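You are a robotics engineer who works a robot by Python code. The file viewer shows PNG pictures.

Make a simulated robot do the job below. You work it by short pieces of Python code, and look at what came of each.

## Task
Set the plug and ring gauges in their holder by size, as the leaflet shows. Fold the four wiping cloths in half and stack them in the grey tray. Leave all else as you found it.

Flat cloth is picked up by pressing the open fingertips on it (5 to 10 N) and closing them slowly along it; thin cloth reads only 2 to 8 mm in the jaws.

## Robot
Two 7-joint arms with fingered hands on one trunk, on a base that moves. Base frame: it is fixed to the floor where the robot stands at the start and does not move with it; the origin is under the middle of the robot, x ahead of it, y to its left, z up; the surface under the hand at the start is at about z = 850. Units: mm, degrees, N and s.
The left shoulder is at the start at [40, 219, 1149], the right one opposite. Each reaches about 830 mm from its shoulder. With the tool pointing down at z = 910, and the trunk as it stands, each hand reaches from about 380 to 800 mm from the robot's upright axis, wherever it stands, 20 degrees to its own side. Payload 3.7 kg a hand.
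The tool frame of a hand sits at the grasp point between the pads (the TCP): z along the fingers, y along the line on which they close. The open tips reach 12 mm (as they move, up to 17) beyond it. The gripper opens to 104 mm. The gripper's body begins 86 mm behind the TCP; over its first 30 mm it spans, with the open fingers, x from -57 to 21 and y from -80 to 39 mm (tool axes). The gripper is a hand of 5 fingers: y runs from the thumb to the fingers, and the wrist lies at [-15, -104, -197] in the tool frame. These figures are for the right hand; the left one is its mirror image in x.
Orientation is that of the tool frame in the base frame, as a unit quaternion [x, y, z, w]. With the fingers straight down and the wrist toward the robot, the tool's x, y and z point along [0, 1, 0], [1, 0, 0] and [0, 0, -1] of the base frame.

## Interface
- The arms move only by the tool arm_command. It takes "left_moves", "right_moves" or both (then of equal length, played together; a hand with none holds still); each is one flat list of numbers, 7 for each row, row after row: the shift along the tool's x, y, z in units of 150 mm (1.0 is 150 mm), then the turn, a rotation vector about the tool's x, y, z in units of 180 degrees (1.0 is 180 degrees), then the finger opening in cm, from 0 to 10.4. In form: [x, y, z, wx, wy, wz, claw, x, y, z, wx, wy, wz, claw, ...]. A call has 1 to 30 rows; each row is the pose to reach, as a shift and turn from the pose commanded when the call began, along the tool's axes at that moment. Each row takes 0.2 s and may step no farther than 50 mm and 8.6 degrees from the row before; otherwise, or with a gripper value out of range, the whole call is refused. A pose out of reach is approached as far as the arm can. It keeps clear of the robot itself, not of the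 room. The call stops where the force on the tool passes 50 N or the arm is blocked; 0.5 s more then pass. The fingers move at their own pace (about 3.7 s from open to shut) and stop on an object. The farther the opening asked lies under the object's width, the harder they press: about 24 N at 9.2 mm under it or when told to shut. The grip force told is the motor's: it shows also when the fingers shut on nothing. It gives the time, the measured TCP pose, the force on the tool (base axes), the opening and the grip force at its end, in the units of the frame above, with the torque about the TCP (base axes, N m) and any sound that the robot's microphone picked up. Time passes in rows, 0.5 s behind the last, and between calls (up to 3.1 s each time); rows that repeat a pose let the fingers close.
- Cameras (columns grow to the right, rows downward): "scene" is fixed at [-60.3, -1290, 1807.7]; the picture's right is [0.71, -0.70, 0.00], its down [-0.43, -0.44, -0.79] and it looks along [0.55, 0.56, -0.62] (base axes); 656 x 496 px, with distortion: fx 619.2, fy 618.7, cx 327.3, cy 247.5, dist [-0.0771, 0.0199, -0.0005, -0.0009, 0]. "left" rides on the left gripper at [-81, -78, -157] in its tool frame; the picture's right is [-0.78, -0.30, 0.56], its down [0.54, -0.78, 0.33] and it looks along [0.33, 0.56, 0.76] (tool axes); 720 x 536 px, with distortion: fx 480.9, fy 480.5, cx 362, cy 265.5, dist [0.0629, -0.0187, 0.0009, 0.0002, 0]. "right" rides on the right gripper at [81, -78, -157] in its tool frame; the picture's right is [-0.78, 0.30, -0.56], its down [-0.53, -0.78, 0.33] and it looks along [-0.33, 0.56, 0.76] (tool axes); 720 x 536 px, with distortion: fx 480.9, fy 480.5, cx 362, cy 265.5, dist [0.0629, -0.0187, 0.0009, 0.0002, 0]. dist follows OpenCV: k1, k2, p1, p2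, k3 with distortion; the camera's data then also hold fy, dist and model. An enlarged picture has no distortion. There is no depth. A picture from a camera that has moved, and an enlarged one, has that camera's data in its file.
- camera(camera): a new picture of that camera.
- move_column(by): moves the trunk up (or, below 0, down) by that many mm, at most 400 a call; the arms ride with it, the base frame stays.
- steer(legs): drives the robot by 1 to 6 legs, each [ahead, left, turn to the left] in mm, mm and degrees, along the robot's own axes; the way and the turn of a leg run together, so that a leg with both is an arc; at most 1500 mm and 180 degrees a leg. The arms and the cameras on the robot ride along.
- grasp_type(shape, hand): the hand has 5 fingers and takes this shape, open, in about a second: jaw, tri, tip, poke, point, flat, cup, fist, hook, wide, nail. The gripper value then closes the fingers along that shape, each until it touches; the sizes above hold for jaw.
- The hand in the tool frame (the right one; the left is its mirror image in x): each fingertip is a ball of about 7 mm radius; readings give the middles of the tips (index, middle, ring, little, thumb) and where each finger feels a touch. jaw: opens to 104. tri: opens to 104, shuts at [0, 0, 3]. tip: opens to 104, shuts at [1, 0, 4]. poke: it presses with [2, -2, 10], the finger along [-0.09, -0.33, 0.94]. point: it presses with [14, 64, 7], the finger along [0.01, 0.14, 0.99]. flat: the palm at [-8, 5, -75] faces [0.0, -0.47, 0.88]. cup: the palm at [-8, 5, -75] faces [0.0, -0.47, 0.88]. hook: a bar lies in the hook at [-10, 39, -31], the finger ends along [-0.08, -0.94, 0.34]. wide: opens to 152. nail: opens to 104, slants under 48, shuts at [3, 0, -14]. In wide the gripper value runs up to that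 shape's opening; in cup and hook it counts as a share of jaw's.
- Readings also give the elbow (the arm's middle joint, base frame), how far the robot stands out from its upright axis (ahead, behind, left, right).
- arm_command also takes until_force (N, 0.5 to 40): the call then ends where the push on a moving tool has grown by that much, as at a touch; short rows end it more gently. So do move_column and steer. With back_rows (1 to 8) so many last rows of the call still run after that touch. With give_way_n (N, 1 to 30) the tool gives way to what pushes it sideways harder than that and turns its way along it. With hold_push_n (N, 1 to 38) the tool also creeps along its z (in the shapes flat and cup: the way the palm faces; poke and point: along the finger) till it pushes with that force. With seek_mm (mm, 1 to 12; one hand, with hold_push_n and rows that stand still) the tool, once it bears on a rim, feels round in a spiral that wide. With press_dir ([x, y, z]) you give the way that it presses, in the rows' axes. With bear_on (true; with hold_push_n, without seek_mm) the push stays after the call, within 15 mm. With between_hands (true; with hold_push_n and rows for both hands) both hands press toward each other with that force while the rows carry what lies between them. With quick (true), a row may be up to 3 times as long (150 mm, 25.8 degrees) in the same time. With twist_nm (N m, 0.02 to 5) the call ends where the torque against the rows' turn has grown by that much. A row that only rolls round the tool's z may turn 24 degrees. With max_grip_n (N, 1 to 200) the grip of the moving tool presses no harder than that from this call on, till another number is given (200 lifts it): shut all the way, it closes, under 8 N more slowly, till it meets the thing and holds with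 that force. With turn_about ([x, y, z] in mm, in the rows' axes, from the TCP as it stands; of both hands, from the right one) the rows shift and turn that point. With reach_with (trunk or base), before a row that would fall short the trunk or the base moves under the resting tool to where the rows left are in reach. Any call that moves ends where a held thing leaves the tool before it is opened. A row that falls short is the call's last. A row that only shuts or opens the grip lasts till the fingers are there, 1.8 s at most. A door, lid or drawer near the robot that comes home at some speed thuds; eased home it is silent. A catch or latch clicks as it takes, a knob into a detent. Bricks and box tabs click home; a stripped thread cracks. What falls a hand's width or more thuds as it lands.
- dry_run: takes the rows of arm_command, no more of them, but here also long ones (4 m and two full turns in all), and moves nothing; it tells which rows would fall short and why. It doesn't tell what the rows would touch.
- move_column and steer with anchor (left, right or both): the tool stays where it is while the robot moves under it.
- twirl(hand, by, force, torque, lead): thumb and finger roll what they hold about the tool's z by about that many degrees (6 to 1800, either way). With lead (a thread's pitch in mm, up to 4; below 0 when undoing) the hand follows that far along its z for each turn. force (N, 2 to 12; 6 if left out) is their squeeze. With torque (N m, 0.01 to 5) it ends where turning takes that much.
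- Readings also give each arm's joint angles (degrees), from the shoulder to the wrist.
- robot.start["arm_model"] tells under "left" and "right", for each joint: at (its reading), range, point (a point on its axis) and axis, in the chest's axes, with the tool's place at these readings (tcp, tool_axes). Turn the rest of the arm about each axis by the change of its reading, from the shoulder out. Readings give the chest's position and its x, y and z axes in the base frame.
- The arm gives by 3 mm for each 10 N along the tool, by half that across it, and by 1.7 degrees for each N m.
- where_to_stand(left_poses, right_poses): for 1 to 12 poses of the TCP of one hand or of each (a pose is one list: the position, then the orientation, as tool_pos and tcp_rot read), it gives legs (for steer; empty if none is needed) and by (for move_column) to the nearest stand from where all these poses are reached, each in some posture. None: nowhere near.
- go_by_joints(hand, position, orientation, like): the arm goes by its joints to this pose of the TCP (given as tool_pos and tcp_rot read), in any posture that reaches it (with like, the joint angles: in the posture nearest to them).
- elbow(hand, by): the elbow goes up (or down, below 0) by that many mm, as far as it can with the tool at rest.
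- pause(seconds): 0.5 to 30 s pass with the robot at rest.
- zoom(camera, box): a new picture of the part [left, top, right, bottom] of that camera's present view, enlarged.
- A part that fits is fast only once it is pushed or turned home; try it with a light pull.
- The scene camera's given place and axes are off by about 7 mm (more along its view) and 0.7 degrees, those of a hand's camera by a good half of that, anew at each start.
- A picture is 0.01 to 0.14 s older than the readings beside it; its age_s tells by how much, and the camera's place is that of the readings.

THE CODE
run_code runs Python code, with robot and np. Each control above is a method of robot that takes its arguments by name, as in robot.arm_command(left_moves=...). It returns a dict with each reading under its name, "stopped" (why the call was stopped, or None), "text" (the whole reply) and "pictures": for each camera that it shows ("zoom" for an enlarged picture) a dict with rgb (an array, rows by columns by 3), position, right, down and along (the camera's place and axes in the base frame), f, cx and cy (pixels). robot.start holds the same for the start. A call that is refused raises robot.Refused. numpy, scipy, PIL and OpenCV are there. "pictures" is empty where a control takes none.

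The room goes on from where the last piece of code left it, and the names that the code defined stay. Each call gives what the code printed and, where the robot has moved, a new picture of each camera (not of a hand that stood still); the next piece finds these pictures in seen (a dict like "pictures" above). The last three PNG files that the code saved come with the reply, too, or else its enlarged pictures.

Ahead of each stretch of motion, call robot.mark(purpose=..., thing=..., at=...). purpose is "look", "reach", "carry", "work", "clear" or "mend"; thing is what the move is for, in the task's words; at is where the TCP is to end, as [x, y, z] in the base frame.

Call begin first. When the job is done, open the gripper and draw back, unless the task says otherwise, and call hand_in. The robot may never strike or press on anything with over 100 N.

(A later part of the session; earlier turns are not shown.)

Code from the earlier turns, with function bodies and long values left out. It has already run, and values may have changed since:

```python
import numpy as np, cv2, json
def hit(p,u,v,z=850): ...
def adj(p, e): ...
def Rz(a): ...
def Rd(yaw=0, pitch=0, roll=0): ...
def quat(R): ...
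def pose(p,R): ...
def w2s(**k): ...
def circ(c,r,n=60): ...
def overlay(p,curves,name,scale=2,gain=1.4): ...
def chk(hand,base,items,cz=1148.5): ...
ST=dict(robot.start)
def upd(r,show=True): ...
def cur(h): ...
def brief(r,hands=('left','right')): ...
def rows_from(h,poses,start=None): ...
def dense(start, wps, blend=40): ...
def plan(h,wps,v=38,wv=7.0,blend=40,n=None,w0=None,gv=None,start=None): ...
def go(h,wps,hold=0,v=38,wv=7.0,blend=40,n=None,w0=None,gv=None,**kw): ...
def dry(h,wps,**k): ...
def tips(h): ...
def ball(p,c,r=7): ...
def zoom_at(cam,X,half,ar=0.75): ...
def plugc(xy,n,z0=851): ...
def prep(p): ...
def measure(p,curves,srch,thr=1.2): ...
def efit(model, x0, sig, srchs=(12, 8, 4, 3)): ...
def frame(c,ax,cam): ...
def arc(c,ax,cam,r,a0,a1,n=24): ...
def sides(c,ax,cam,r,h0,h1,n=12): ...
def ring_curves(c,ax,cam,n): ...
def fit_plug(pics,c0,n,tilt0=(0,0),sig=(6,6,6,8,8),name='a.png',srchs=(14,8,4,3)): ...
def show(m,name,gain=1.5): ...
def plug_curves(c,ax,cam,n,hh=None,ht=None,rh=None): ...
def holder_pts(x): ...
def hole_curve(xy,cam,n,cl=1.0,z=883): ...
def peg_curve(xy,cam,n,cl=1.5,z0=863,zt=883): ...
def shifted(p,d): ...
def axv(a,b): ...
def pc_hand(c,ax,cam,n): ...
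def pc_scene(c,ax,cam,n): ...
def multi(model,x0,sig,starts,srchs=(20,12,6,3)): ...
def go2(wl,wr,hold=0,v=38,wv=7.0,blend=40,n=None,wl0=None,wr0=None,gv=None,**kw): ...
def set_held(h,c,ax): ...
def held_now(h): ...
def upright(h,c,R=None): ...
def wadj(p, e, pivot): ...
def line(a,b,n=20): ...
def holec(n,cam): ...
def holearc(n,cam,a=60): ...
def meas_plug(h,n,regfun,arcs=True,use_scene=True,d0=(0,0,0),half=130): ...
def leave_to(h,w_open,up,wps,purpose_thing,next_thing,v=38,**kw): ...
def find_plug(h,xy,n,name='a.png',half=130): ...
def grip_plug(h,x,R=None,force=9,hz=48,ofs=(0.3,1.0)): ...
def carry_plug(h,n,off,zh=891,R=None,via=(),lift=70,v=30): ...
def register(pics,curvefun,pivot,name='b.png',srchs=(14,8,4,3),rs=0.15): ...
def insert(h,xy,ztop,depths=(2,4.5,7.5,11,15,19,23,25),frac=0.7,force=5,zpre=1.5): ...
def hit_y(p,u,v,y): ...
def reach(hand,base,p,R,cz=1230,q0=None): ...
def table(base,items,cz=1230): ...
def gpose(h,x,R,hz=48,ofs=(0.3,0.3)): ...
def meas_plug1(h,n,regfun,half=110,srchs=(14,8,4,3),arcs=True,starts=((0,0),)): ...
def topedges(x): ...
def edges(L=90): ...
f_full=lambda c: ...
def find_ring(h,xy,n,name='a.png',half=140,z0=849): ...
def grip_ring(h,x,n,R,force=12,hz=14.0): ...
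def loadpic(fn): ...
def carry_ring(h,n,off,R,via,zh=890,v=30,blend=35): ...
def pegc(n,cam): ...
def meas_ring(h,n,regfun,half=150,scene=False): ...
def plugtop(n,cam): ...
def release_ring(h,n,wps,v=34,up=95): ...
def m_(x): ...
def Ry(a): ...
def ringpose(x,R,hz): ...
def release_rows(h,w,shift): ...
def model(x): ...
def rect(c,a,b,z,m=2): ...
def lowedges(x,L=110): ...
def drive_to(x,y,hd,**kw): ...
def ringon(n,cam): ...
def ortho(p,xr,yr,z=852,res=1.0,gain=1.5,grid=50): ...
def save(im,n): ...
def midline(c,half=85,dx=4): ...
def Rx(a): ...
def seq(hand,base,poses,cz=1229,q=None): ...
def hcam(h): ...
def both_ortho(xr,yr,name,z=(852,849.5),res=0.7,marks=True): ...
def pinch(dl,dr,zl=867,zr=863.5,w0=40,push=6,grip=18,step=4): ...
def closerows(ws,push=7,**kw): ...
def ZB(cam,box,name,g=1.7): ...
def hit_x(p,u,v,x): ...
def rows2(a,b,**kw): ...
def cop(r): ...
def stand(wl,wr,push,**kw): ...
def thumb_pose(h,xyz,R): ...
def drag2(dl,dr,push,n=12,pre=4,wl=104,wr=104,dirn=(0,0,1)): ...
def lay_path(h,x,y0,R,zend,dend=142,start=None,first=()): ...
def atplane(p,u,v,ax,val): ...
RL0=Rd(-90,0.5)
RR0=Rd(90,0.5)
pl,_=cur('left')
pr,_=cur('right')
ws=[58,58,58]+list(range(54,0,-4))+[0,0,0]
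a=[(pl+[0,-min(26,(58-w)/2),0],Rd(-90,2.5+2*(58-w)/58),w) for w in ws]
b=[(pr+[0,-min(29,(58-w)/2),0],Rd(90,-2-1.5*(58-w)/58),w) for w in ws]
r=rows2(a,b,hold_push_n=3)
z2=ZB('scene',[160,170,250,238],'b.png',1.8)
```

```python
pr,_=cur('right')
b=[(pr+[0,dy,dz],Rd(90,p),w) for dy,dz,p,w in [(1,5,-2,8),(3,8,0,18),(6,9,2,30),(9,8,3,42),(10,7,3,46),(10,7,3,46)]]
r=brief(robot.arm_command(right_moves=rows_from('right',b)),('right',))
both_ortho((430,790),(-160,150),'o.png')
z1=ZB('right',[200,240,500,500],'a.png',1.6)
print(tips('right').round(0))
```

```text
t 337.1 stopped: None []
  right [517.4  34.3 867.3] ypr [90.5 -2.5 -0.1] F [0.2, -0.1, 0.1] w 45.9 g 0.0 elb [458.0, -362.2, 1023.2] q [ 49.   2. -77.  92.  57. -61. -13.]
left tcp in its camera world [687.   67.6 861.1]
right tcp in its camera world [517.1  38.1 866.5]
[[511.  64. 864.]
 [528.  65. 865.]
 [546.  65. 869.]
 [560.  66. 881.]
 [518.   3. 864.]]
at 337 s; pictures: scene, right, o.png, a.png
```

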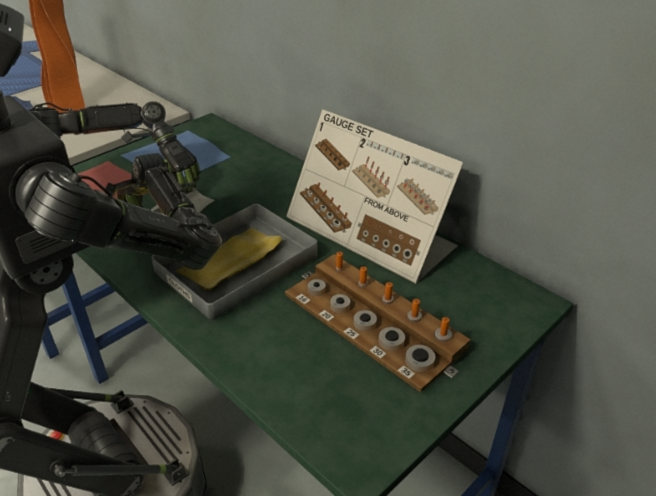

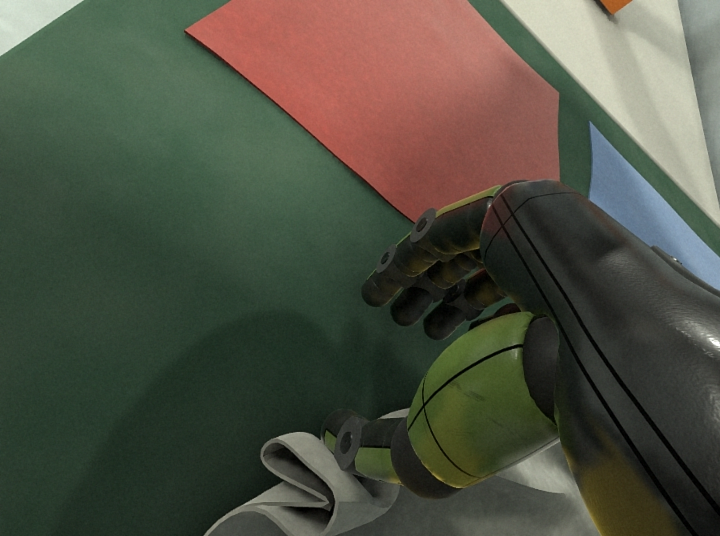

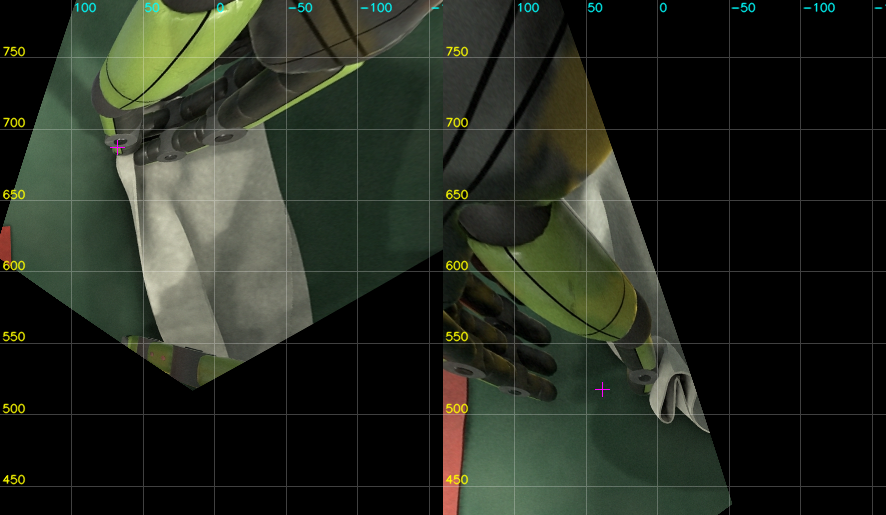

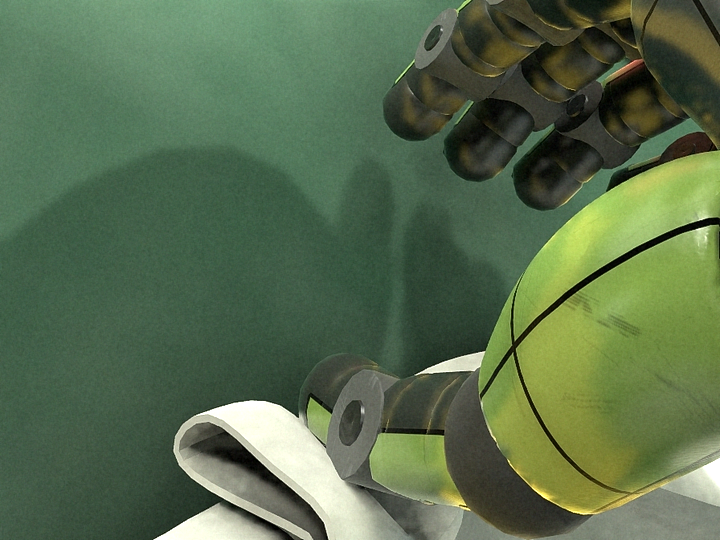

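```python
pr,_=cur('right')
r=go('right',[(pr+[0,4,22],Rd(90,1),46),(pr+[0,0,36],Rd(90,1),46),(pr+[0,-38,36],Rd(90,1),46)],v=14,blend=10)
both_ortho((430,790),(-160,150),'o.png')
z1=ZB('right',[120,200,500,536],'a.png',1.6)
z3=ZB('left',[380,0,720,260],'c.png',1.8)
```

```text
t 339.2 stopped: None []
  right [516.5  -3.2 903.6] ypr [89.9 -1.1  0. ] F [-0.1, -0.1, 0.3] w 45.9 g 0.2 elb [465.9, -392.1, 1035.7] q [ 51.   8. -74. 102.  59. -67. -10.]
left tcp in its camera world [687.   67.6 861.1]
right tcp in its camera world [516.2   0.6 902.7]
at 339 s; pictures: scene, right, o.png, a.png, c.png
```

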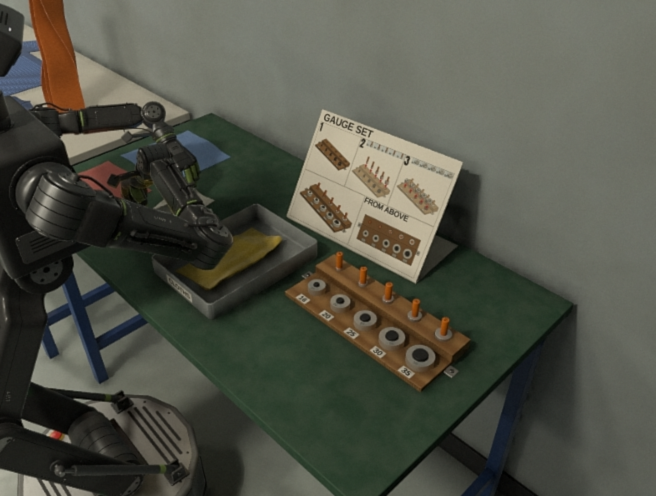

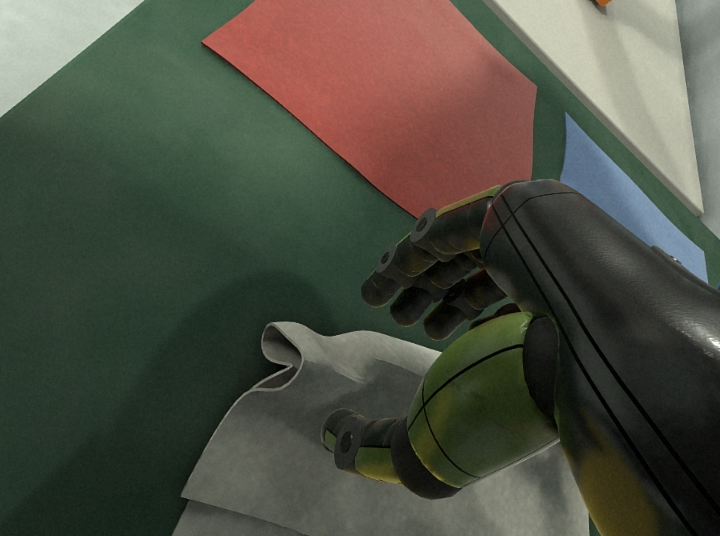

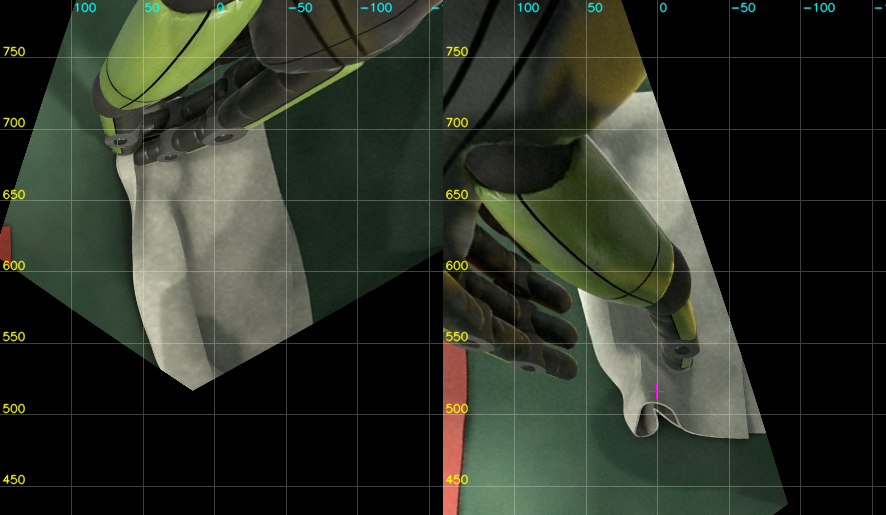

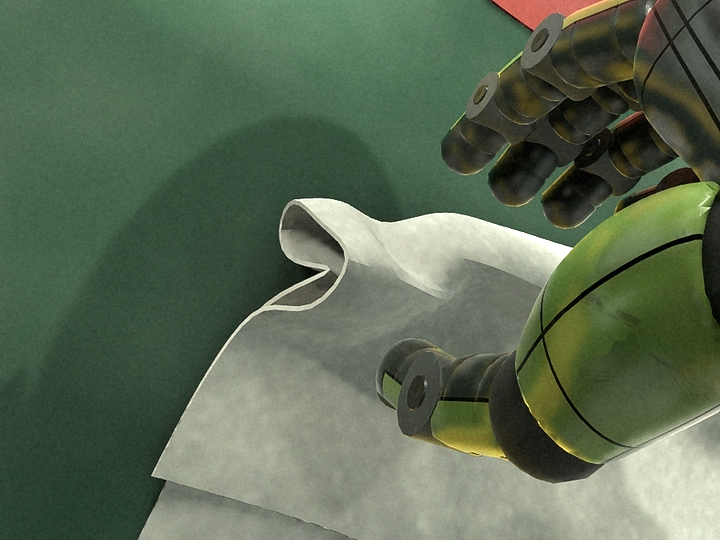

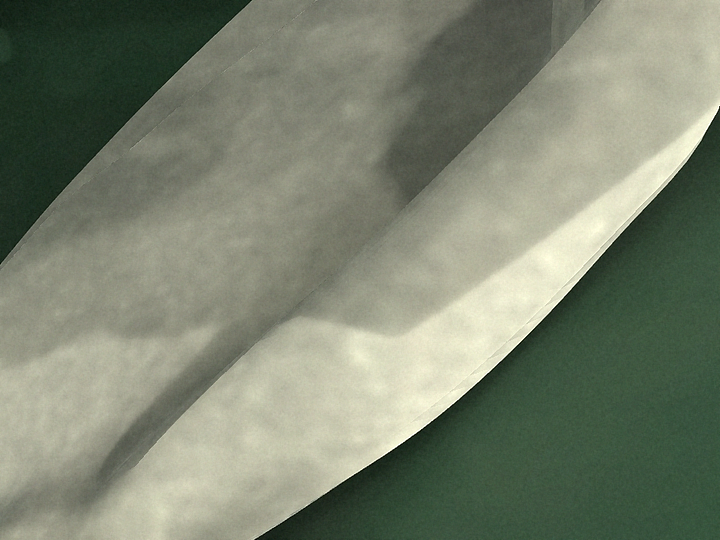

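```python
pr,_=cur('right')
r=go('right',[([513,-66,896],Rd(90,-3),46),([511,-74,872],Rd(90,-3),46)],v=18,blend=15)
both_ortho((430,790),(-160,150),'o.png')
z1=ZB('right',[120,100,560,430],'a.png',1.6)
print(tips('right').round(0))
```

```text
t 341.1 stopped: None []
  right [510.7 -73.9 871.5] ypr [89.8  2.9  0.1] F [-0.1, -0.3, 0.0] w 45.9 g 0.0 elb [446.0, -449.1, 1030.0] q [ 49.  18. -75. 108.  60. -68. -13.]
left tcp in its camera world [687.   67.7 861.1]
right tcp in its camera world [510.4 -70.2 870.3]
[[ 504.  -45.  866.]
 [ 522.  -44.  866.]
 [ 539.  -44.  870.]
 [ 554.  -42.  883.]
 [ 511. -105.  870.]]
at 341 s; pictures: scene, right, o.png, a.png
```

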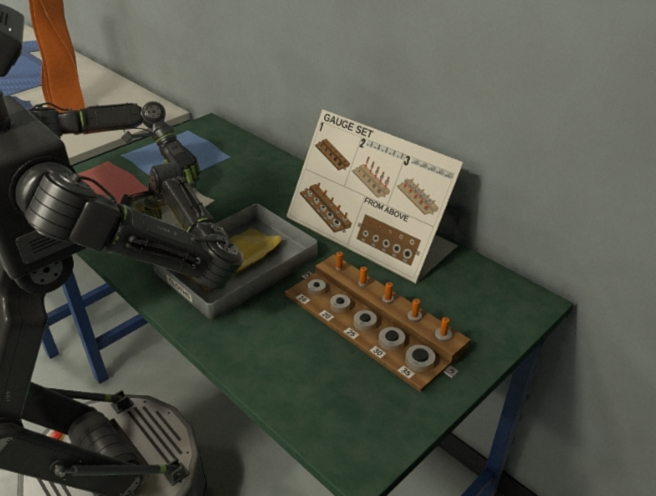

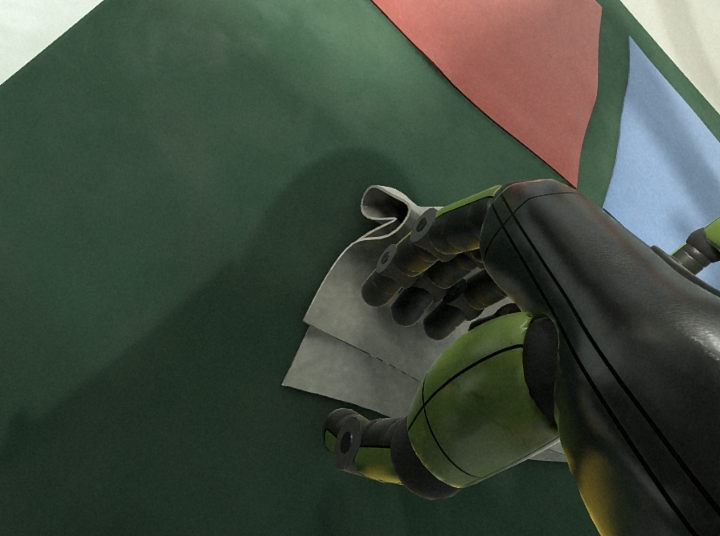

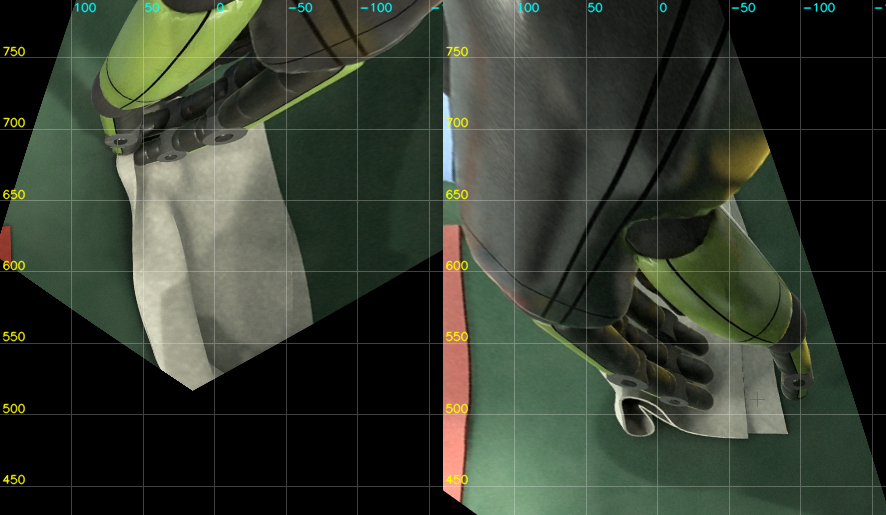

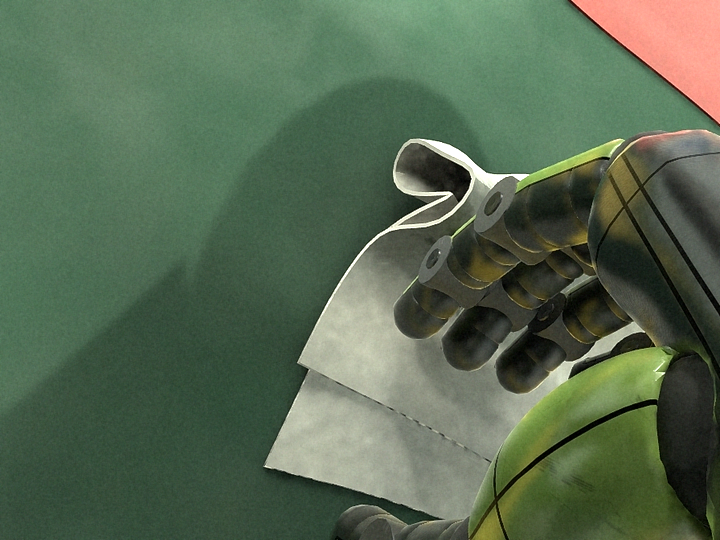

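```python
def drag1(h,d,push,n=8,pre=3,w=46,dz0=0):
    p,R=cur(h);u=np.r_[np.zeros(pre),np.linspace(0,1,n+1)[1:],1]
    return brief(robot.arm_command(**{h+'_moves':rows_from(h,[(p+np.array([d[0]*s,d[1]*s,dz0]),R,w) for s in u])},hold_push_n=push),(h,))
r=drag1('right',(0,-23),3,n=7,pre=4,dz0=-4)
both_ortho((430,790),(-160,150),'o.png')
z1=ZB('right',[120,100,560,430],'a.png',1.6)
```

```text
t 344.0 stopped: None []
  right [511.5 -97.  865.4] ypr [89.8  3.1 -0. ] F [1.0, 1.1, 2.5] w 46.2 g 0.0 elb [438.1, -468.8, 1030.8] q [ 48.  22. -74. 110.  61. -67. -15.]
left tcp in its camera world [686.9  67.7 861.1]
right tcp in its camera world [511.2 -93.3 864.2]
at 344 s; pictures: scene, right, o.png, a.png
```

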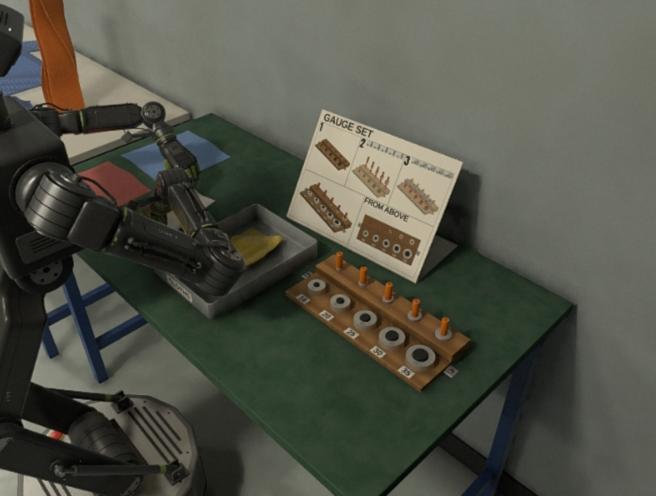

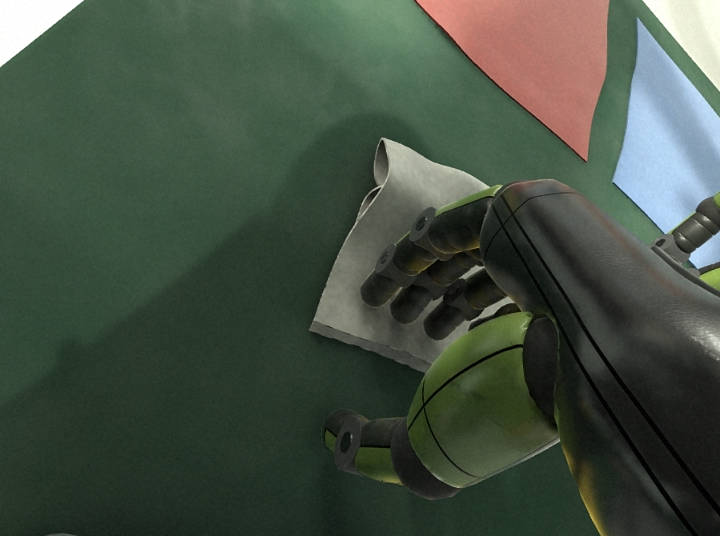

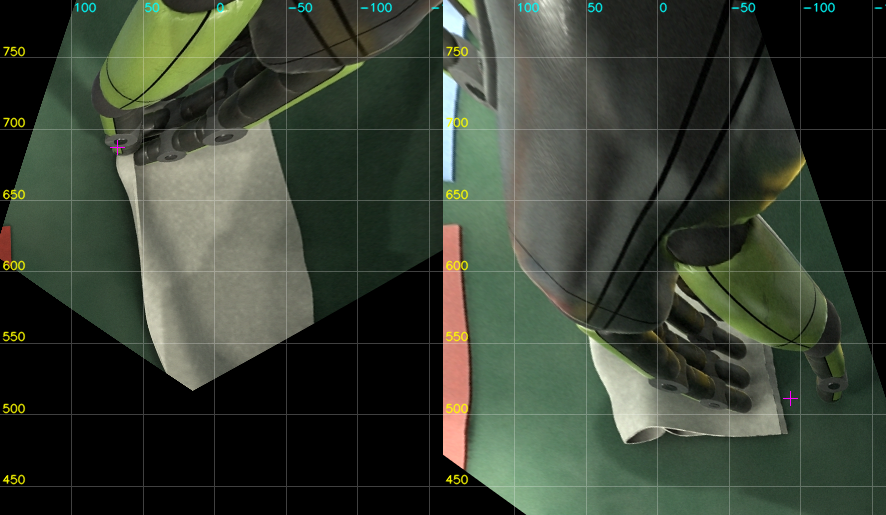

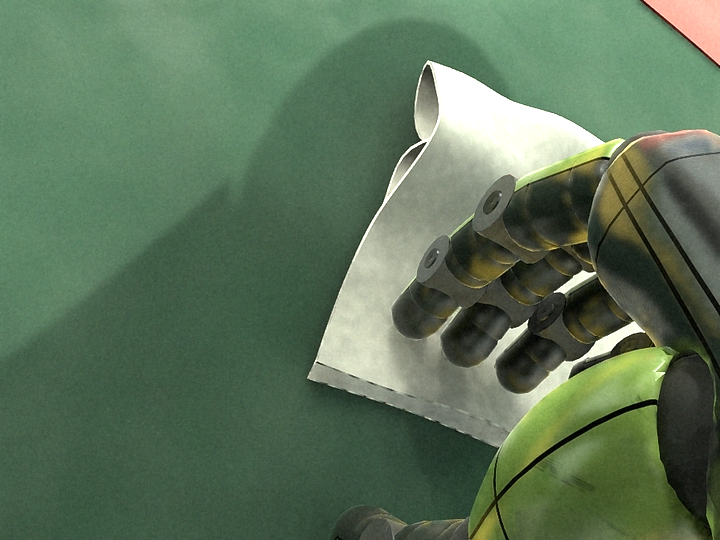

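```python
pr,_=cur('right')
RRp=Rd(90+6,4)
r=go('right',[(pr+[0,3,22],Rd(90,-2),46),([518,-20,896],Rd(93,2),46),([519,28,892],RRp,46),([519,29,868],RRp,46)],v=20,blend=15)
print(tips('right').round(0))
both_ortho((430,790),(-160,150),'o.png')
z1=ZB('right',[200,240,500,500],'a.png',1.6)
```

```text
t 346.7 stopped: None []
  right [518.6  28.7 866.8] ypr [96.2 -3.8  0. ] F [-0.1, 0.1, 0.3] w 46.2 g 0.0 elb [458.1, -365.9, 1023.9] q [ 49.   3. -76.  91.  63. -61. -23.]
[[509.  58. 864.]
 [526.  59. 865.]
 [544.  62. 869.]
 [558.  64. 882.]
 [522.  -2. 862.]]
left tcp in its camera world [686.9  67.8 861.1]
right tcp in its camera world [517.9  32.5 866.1]
at 347 s; pictures: scene, right, o.png, a.png
```

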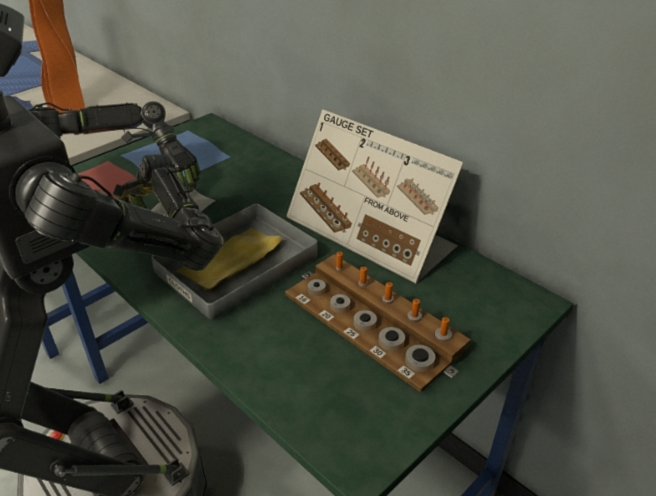

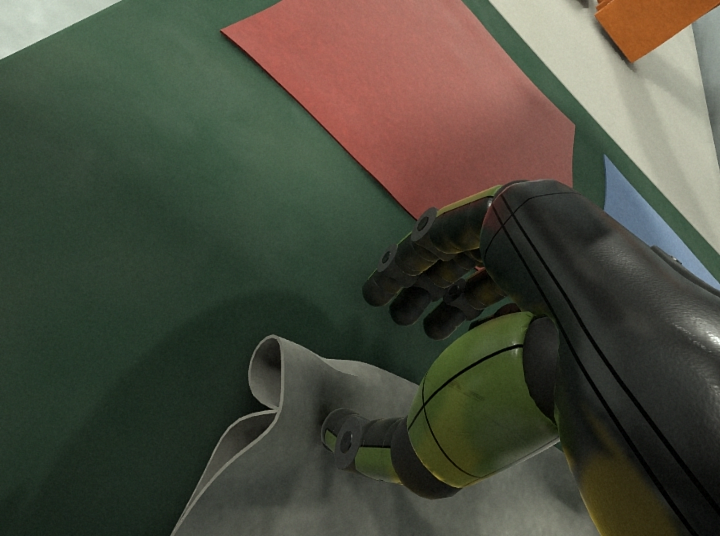

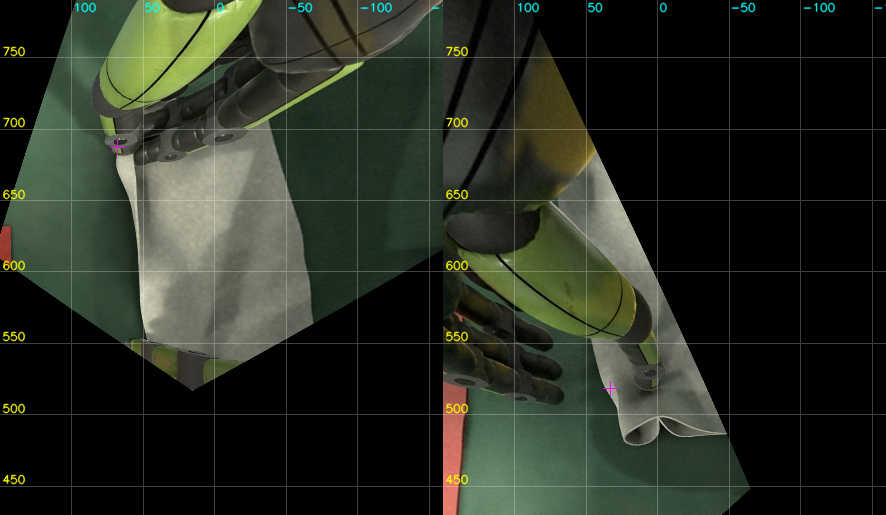

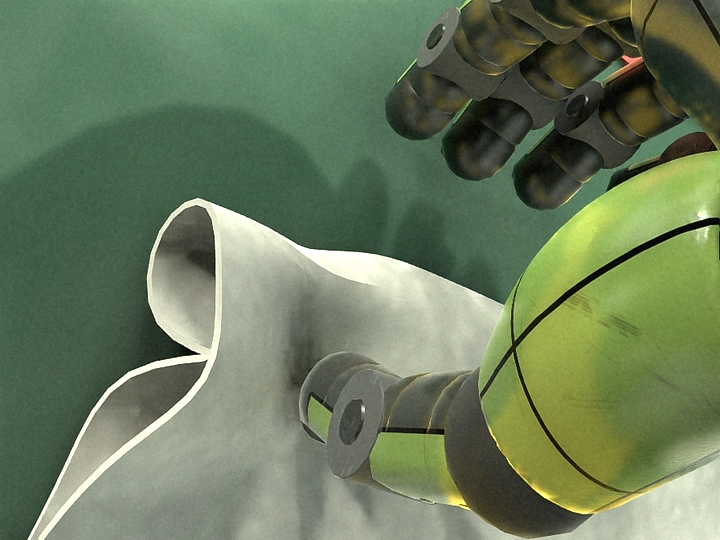

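```python
pr,Rr=cur('right');uy=Rz(96)@np.array([1.,0,0])
ws=[46,46,46,46]+list(range(42,0,-4))+[0,0,0]
b=[(pr-uy*min(22,(46-w)/2)+[0,0,-1.5],Rd(96,4+2*(46-w)/46),w) for w in ws]
r=brief(robot.arm_command(right_moves=rows_from('right',b),hold_push_n=4),('right',))
print(r['right_fingertips'])
both_ortho((430,790),(-160,150),'o.png')
z1=ZB('right',[200,240,500,500],'a.png',1.6)
```

```text
t 350.8 stopped: None []
  right [520.3   9.5 861.6] ypr [96.  -6.7 -0. ] F [0.2, 3.3, 4.6] w 7.6 g 24.4 elb [448.9, -391.9, 1016.1] q [ 47.   8. -74.  94.  65. -59. -26.]
[[7.3, 11.3, 4.4], [-10.7, 10.7, 3.5], [-28.1, 7.7, 0.6], [-43.3, 9.0, -11.6], [1.1, -0.1, -0.8]]
left tcp in its camera world [686.6  67.9 861.1]
right tcp in its camera world [519.6  13.3 861. ]
at 351 s; pictures: scene, right, o.png, a.png
```

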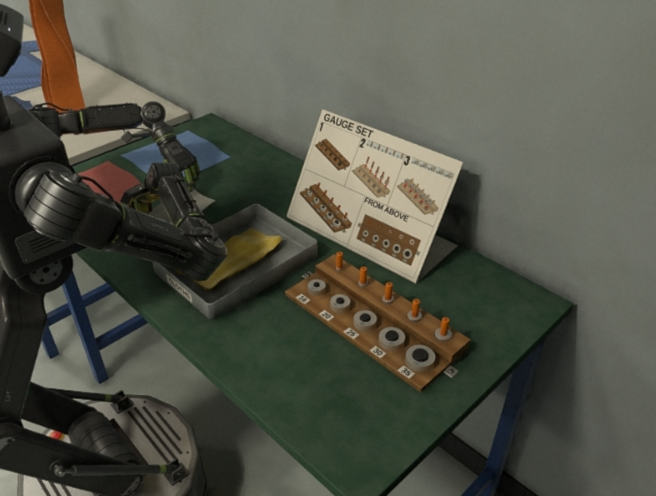

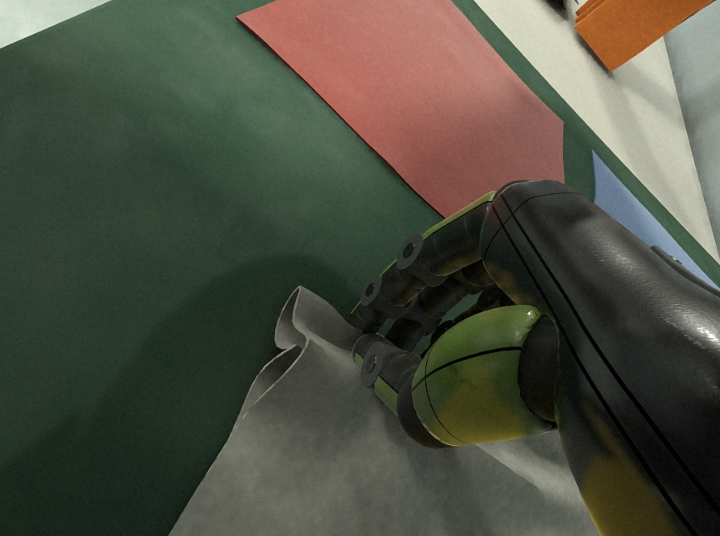

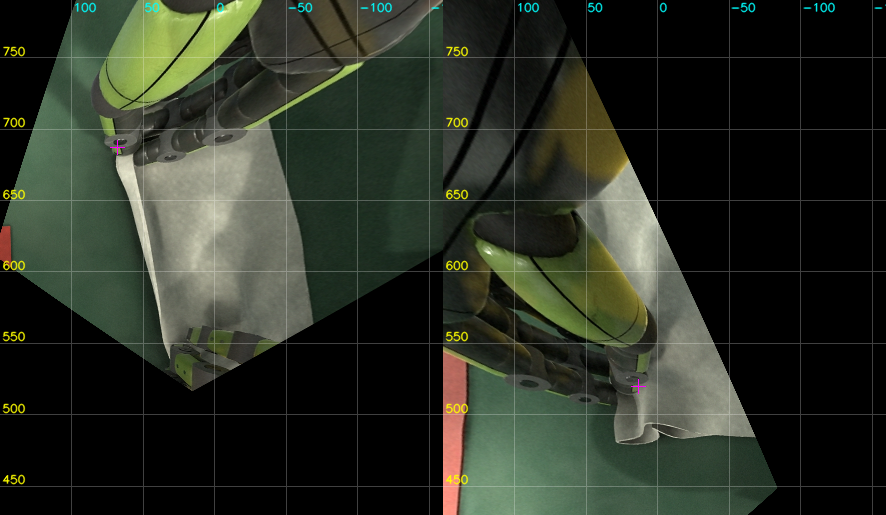

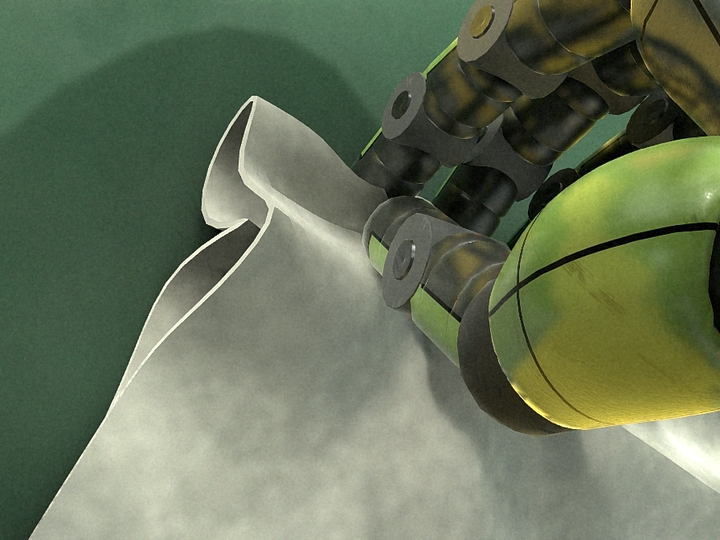

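```python
robot.mark(purpose='carry',thing='white wiping cloth',at=[685,-125,1020])
pl,_=cur('left');pr,_=cur('right')
wl=[(pl+[-1,-4,18],Rd(-89,3.5),0),([687,15,945],Rd(-88,1.5),0),([685,-50,1012],RL0,0),([685,-115,1020],RL0,0)]
wr=[(pr+[0,-1,18],Rd(95,5),0),([519,-18,945],Rd(93,2),0),([516.5,-66,1012],RR0,0),([516,-127,1020],RR0,0)]
N=20
a=plan('left',wl,16,7,30,N);b=plan('right',wr,16,7,30,N)
print(np.round([np.linalg.norm(x[0]-y[0]) for x,y in zip(a,b)],1))
r=rows2(a,b)
print(r['left_fingertips'],r['right_fingertips'])
z1=ZB('right',[150,270,500,536],'a.png',2.0)
z3=ZB('left',[300,140,720,520],'c.png',1.8)
z2=ZB('scene',[150,130,290,235],'b.png',2.0)
```

```text
[178.2 177.1 175.8 174.6 173.6 172.7 172.  171.4 170.9 170.5 170.2 169.9
 169.8 169.6 169.5 169.5 169.5 169.4 169.4 169.4]
t 356.0 stopped: None []
  left [ 684.4 -114.1 1018.7] ypr [-89.9  -0.5   0.1] F [-0.2, -0.3, 0.0] w 2.2 g 24.2 elb [513.0, 206.1, 1132.1] q [ 68.  29. -59.  88.  91. -78. -35.]
  right [ 516.2 -128.2 1018.5] ypr [90.1 -0.   0.1] F [-0.2, -0.3, -0.2] w 5.6 g 23.7 elb [468.2, -490.0, 1089.1] q [ 60.  25. -59. 121.  78. -80.  -8.]
[[-8.7, 12.2, 5.7], [10.2, 6.8, 2.1], [26.7, 5.0, -0.1], [42.2, 5.7, -12.2], [-1.9, 0.8, 0.0]] [[8.6, 10.6, 4.0], [-11.0, 8.9, 2.4], [-27.6, 5.1, -0.6], [-41.7, 7.4, -12.0], [2.5, 1.9, -0.9]]
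at 356 s; pictures: scene, right, left, a.png, c.png, b.png
```

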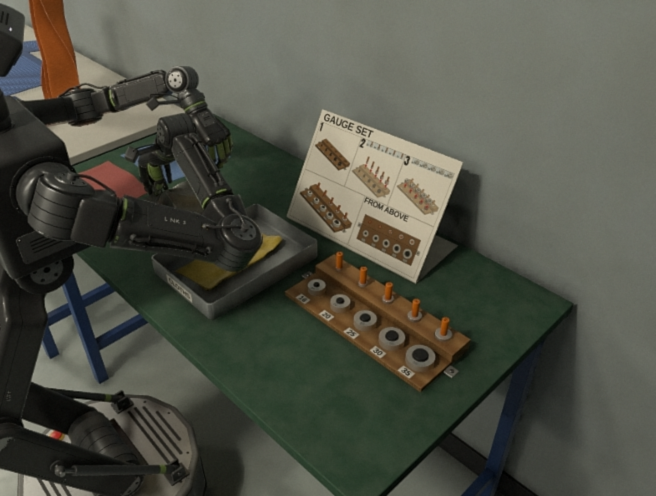

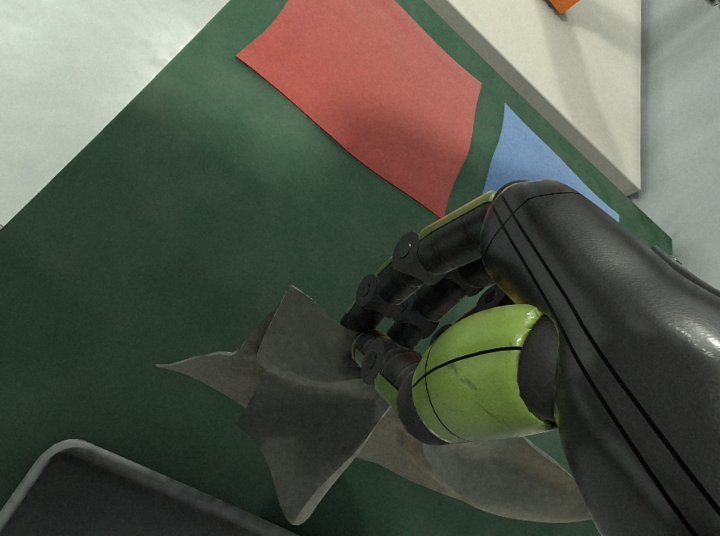

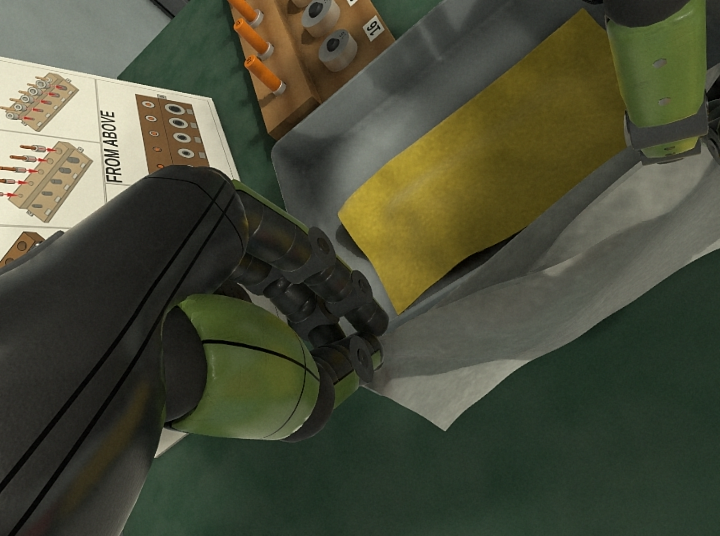

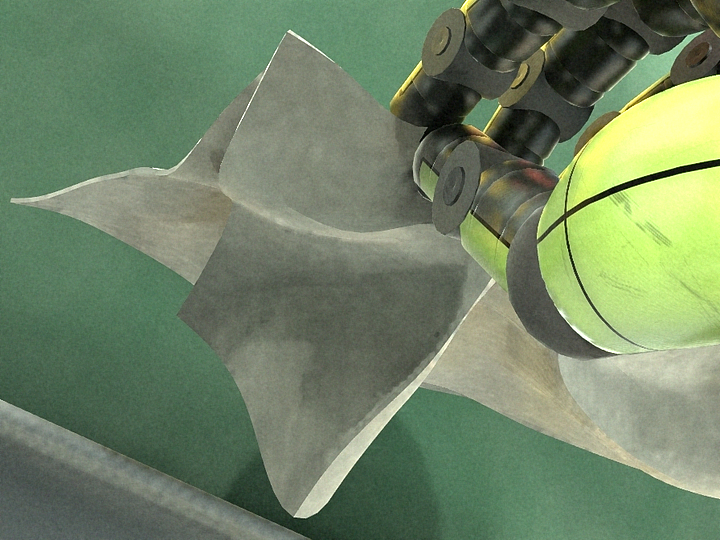

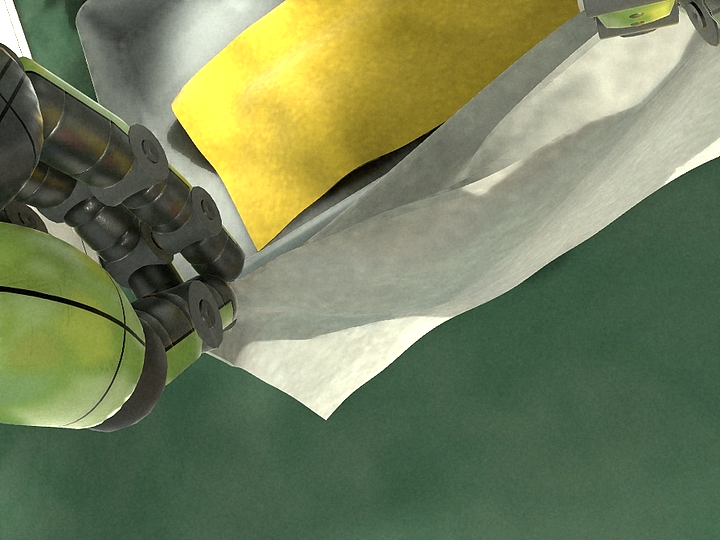

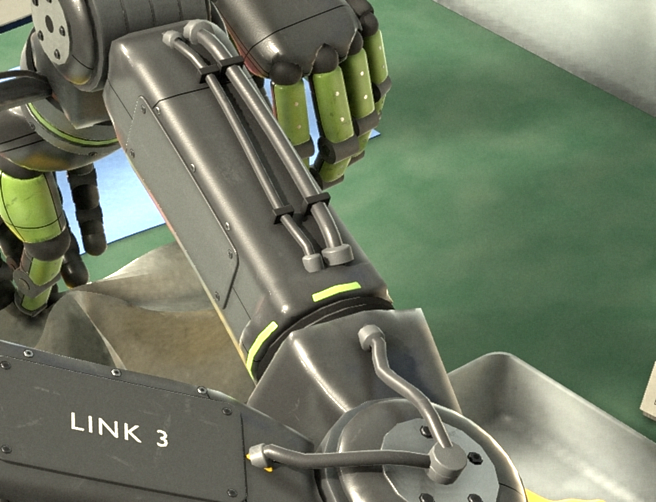

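```python
pr_=hcam('right');pl_=hcam('left')
for nm,p,uv in [('near top',pr_,(292,286)),('near front corner',pr_,(237,422)),('near back corner',pr_,(156,366)),('cone tip',pr_,(297,524)),('far back corner',pl_,(445,430))]:
    print(nm,[hit(p,*uv,z).round(0).tolist() for z in ((1010,1020,1030) if 'top' in nm else (870,890,910,930,950))])
z6=ZB('scene',[130,160,210,222],'b.png',2.6)
z7=ZB('right',[380,400,640,536],'a.png',2.6)
```

```text
near top [[475.0, -112.0, 1010.0], [472.0, -118.0, 1020.0], [469.0, -123.0, 1030.0]]
near front corner [[519.0, -135.0, 870.0], [513.0, -140.0, 890.0], [507.0, -144.0, 910.0], [502.0, -149.0, 930.0], [496.0, -154.0, 950.0]]
near back corner [[460.0, -128.0, 870.0], [458.0, -133.0, 890.0], [456.0, -138.0, 910.0], [454.0, -143.0, 930.0], [452.0, -148.0, 950.0]]
cone tip [[582.0, -172.0, 870.0], [572.0, -174.0, 890.0], [562.0, -176.0, 910.0], [552.0, -178.0, 930.0], [542.0, -181.0, 950.0]]
far back corner [[718.0, -112.0, 870.0], [710.0, -107.0, 890.0], [702.0, -102.0, 910.0], [694.0, -97.0, 930.0], [686.0, -91.0, 950.0]]
at 357 s; pictures: b.png, a.png
```

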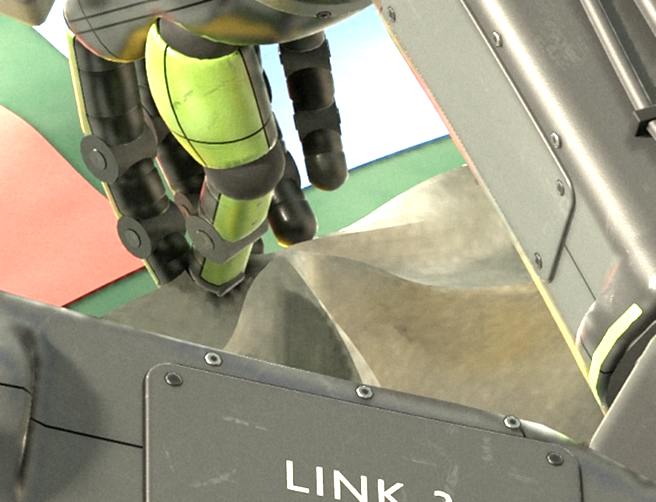

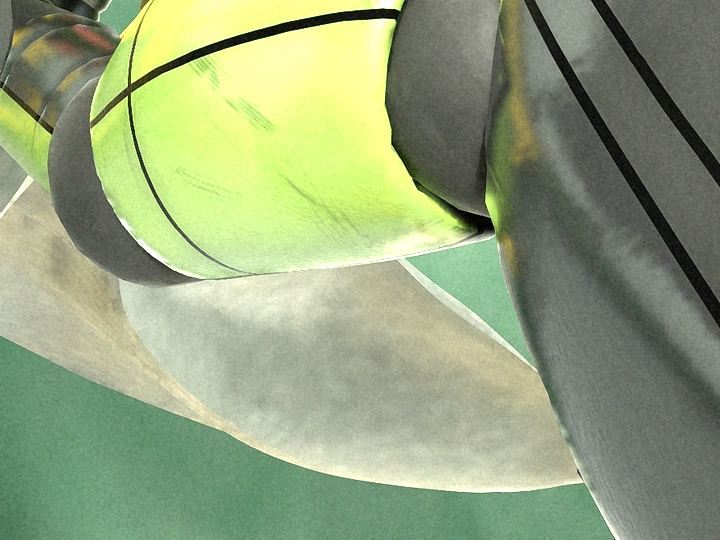

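```python
pl,_=cur('left');pr,_=cur('right')
a=[(pl+np.array([3.5,0,0])*s,RL0,0) for s in (.3,.65,1,1,1)];b=[(pr+np.array([-3.5,0,0])*s,RR0,0) for s in (.3,.65,1,1,1)]
r=rows2(a,b)
print(r.get('left_mean force'),r.get('right_mean force'))
z1=ZB('right',[150,270,500,536],'a.png',2.0)
z3=ZB('left',[300,140,720,520],'c.png',1.8)
z6=ZB('scene',[130,160,210,222],'b.png',2.6)
```

```text
t 357.9 stopped: None []
  left [ 688.  -113.9 1018.5] ypr [-89.9  -0.5   0.1] F [0.3, -0.2, 0.3] w 2.2 g 24.0 elb [514.1, 203.9, 1132.9] q [ 68.  28. -59.  87.  91. -78. -36.]
  right [ 513.  -127.8 1018.5] ypr [90.1 -0.2 -0.2] F [0.1, -0.1, -0.1] w 5.6 g 24.2 elb [467.1, -491.0, 1088.1] q [ 59.  26. -59. 122.  78. -80.  -8.]
[-0.24, -0.12, 0.3] [0.1, 0.04, -0.14]
at 358 s; pictures: scene, right, left, a.png, c.png, b.png
```

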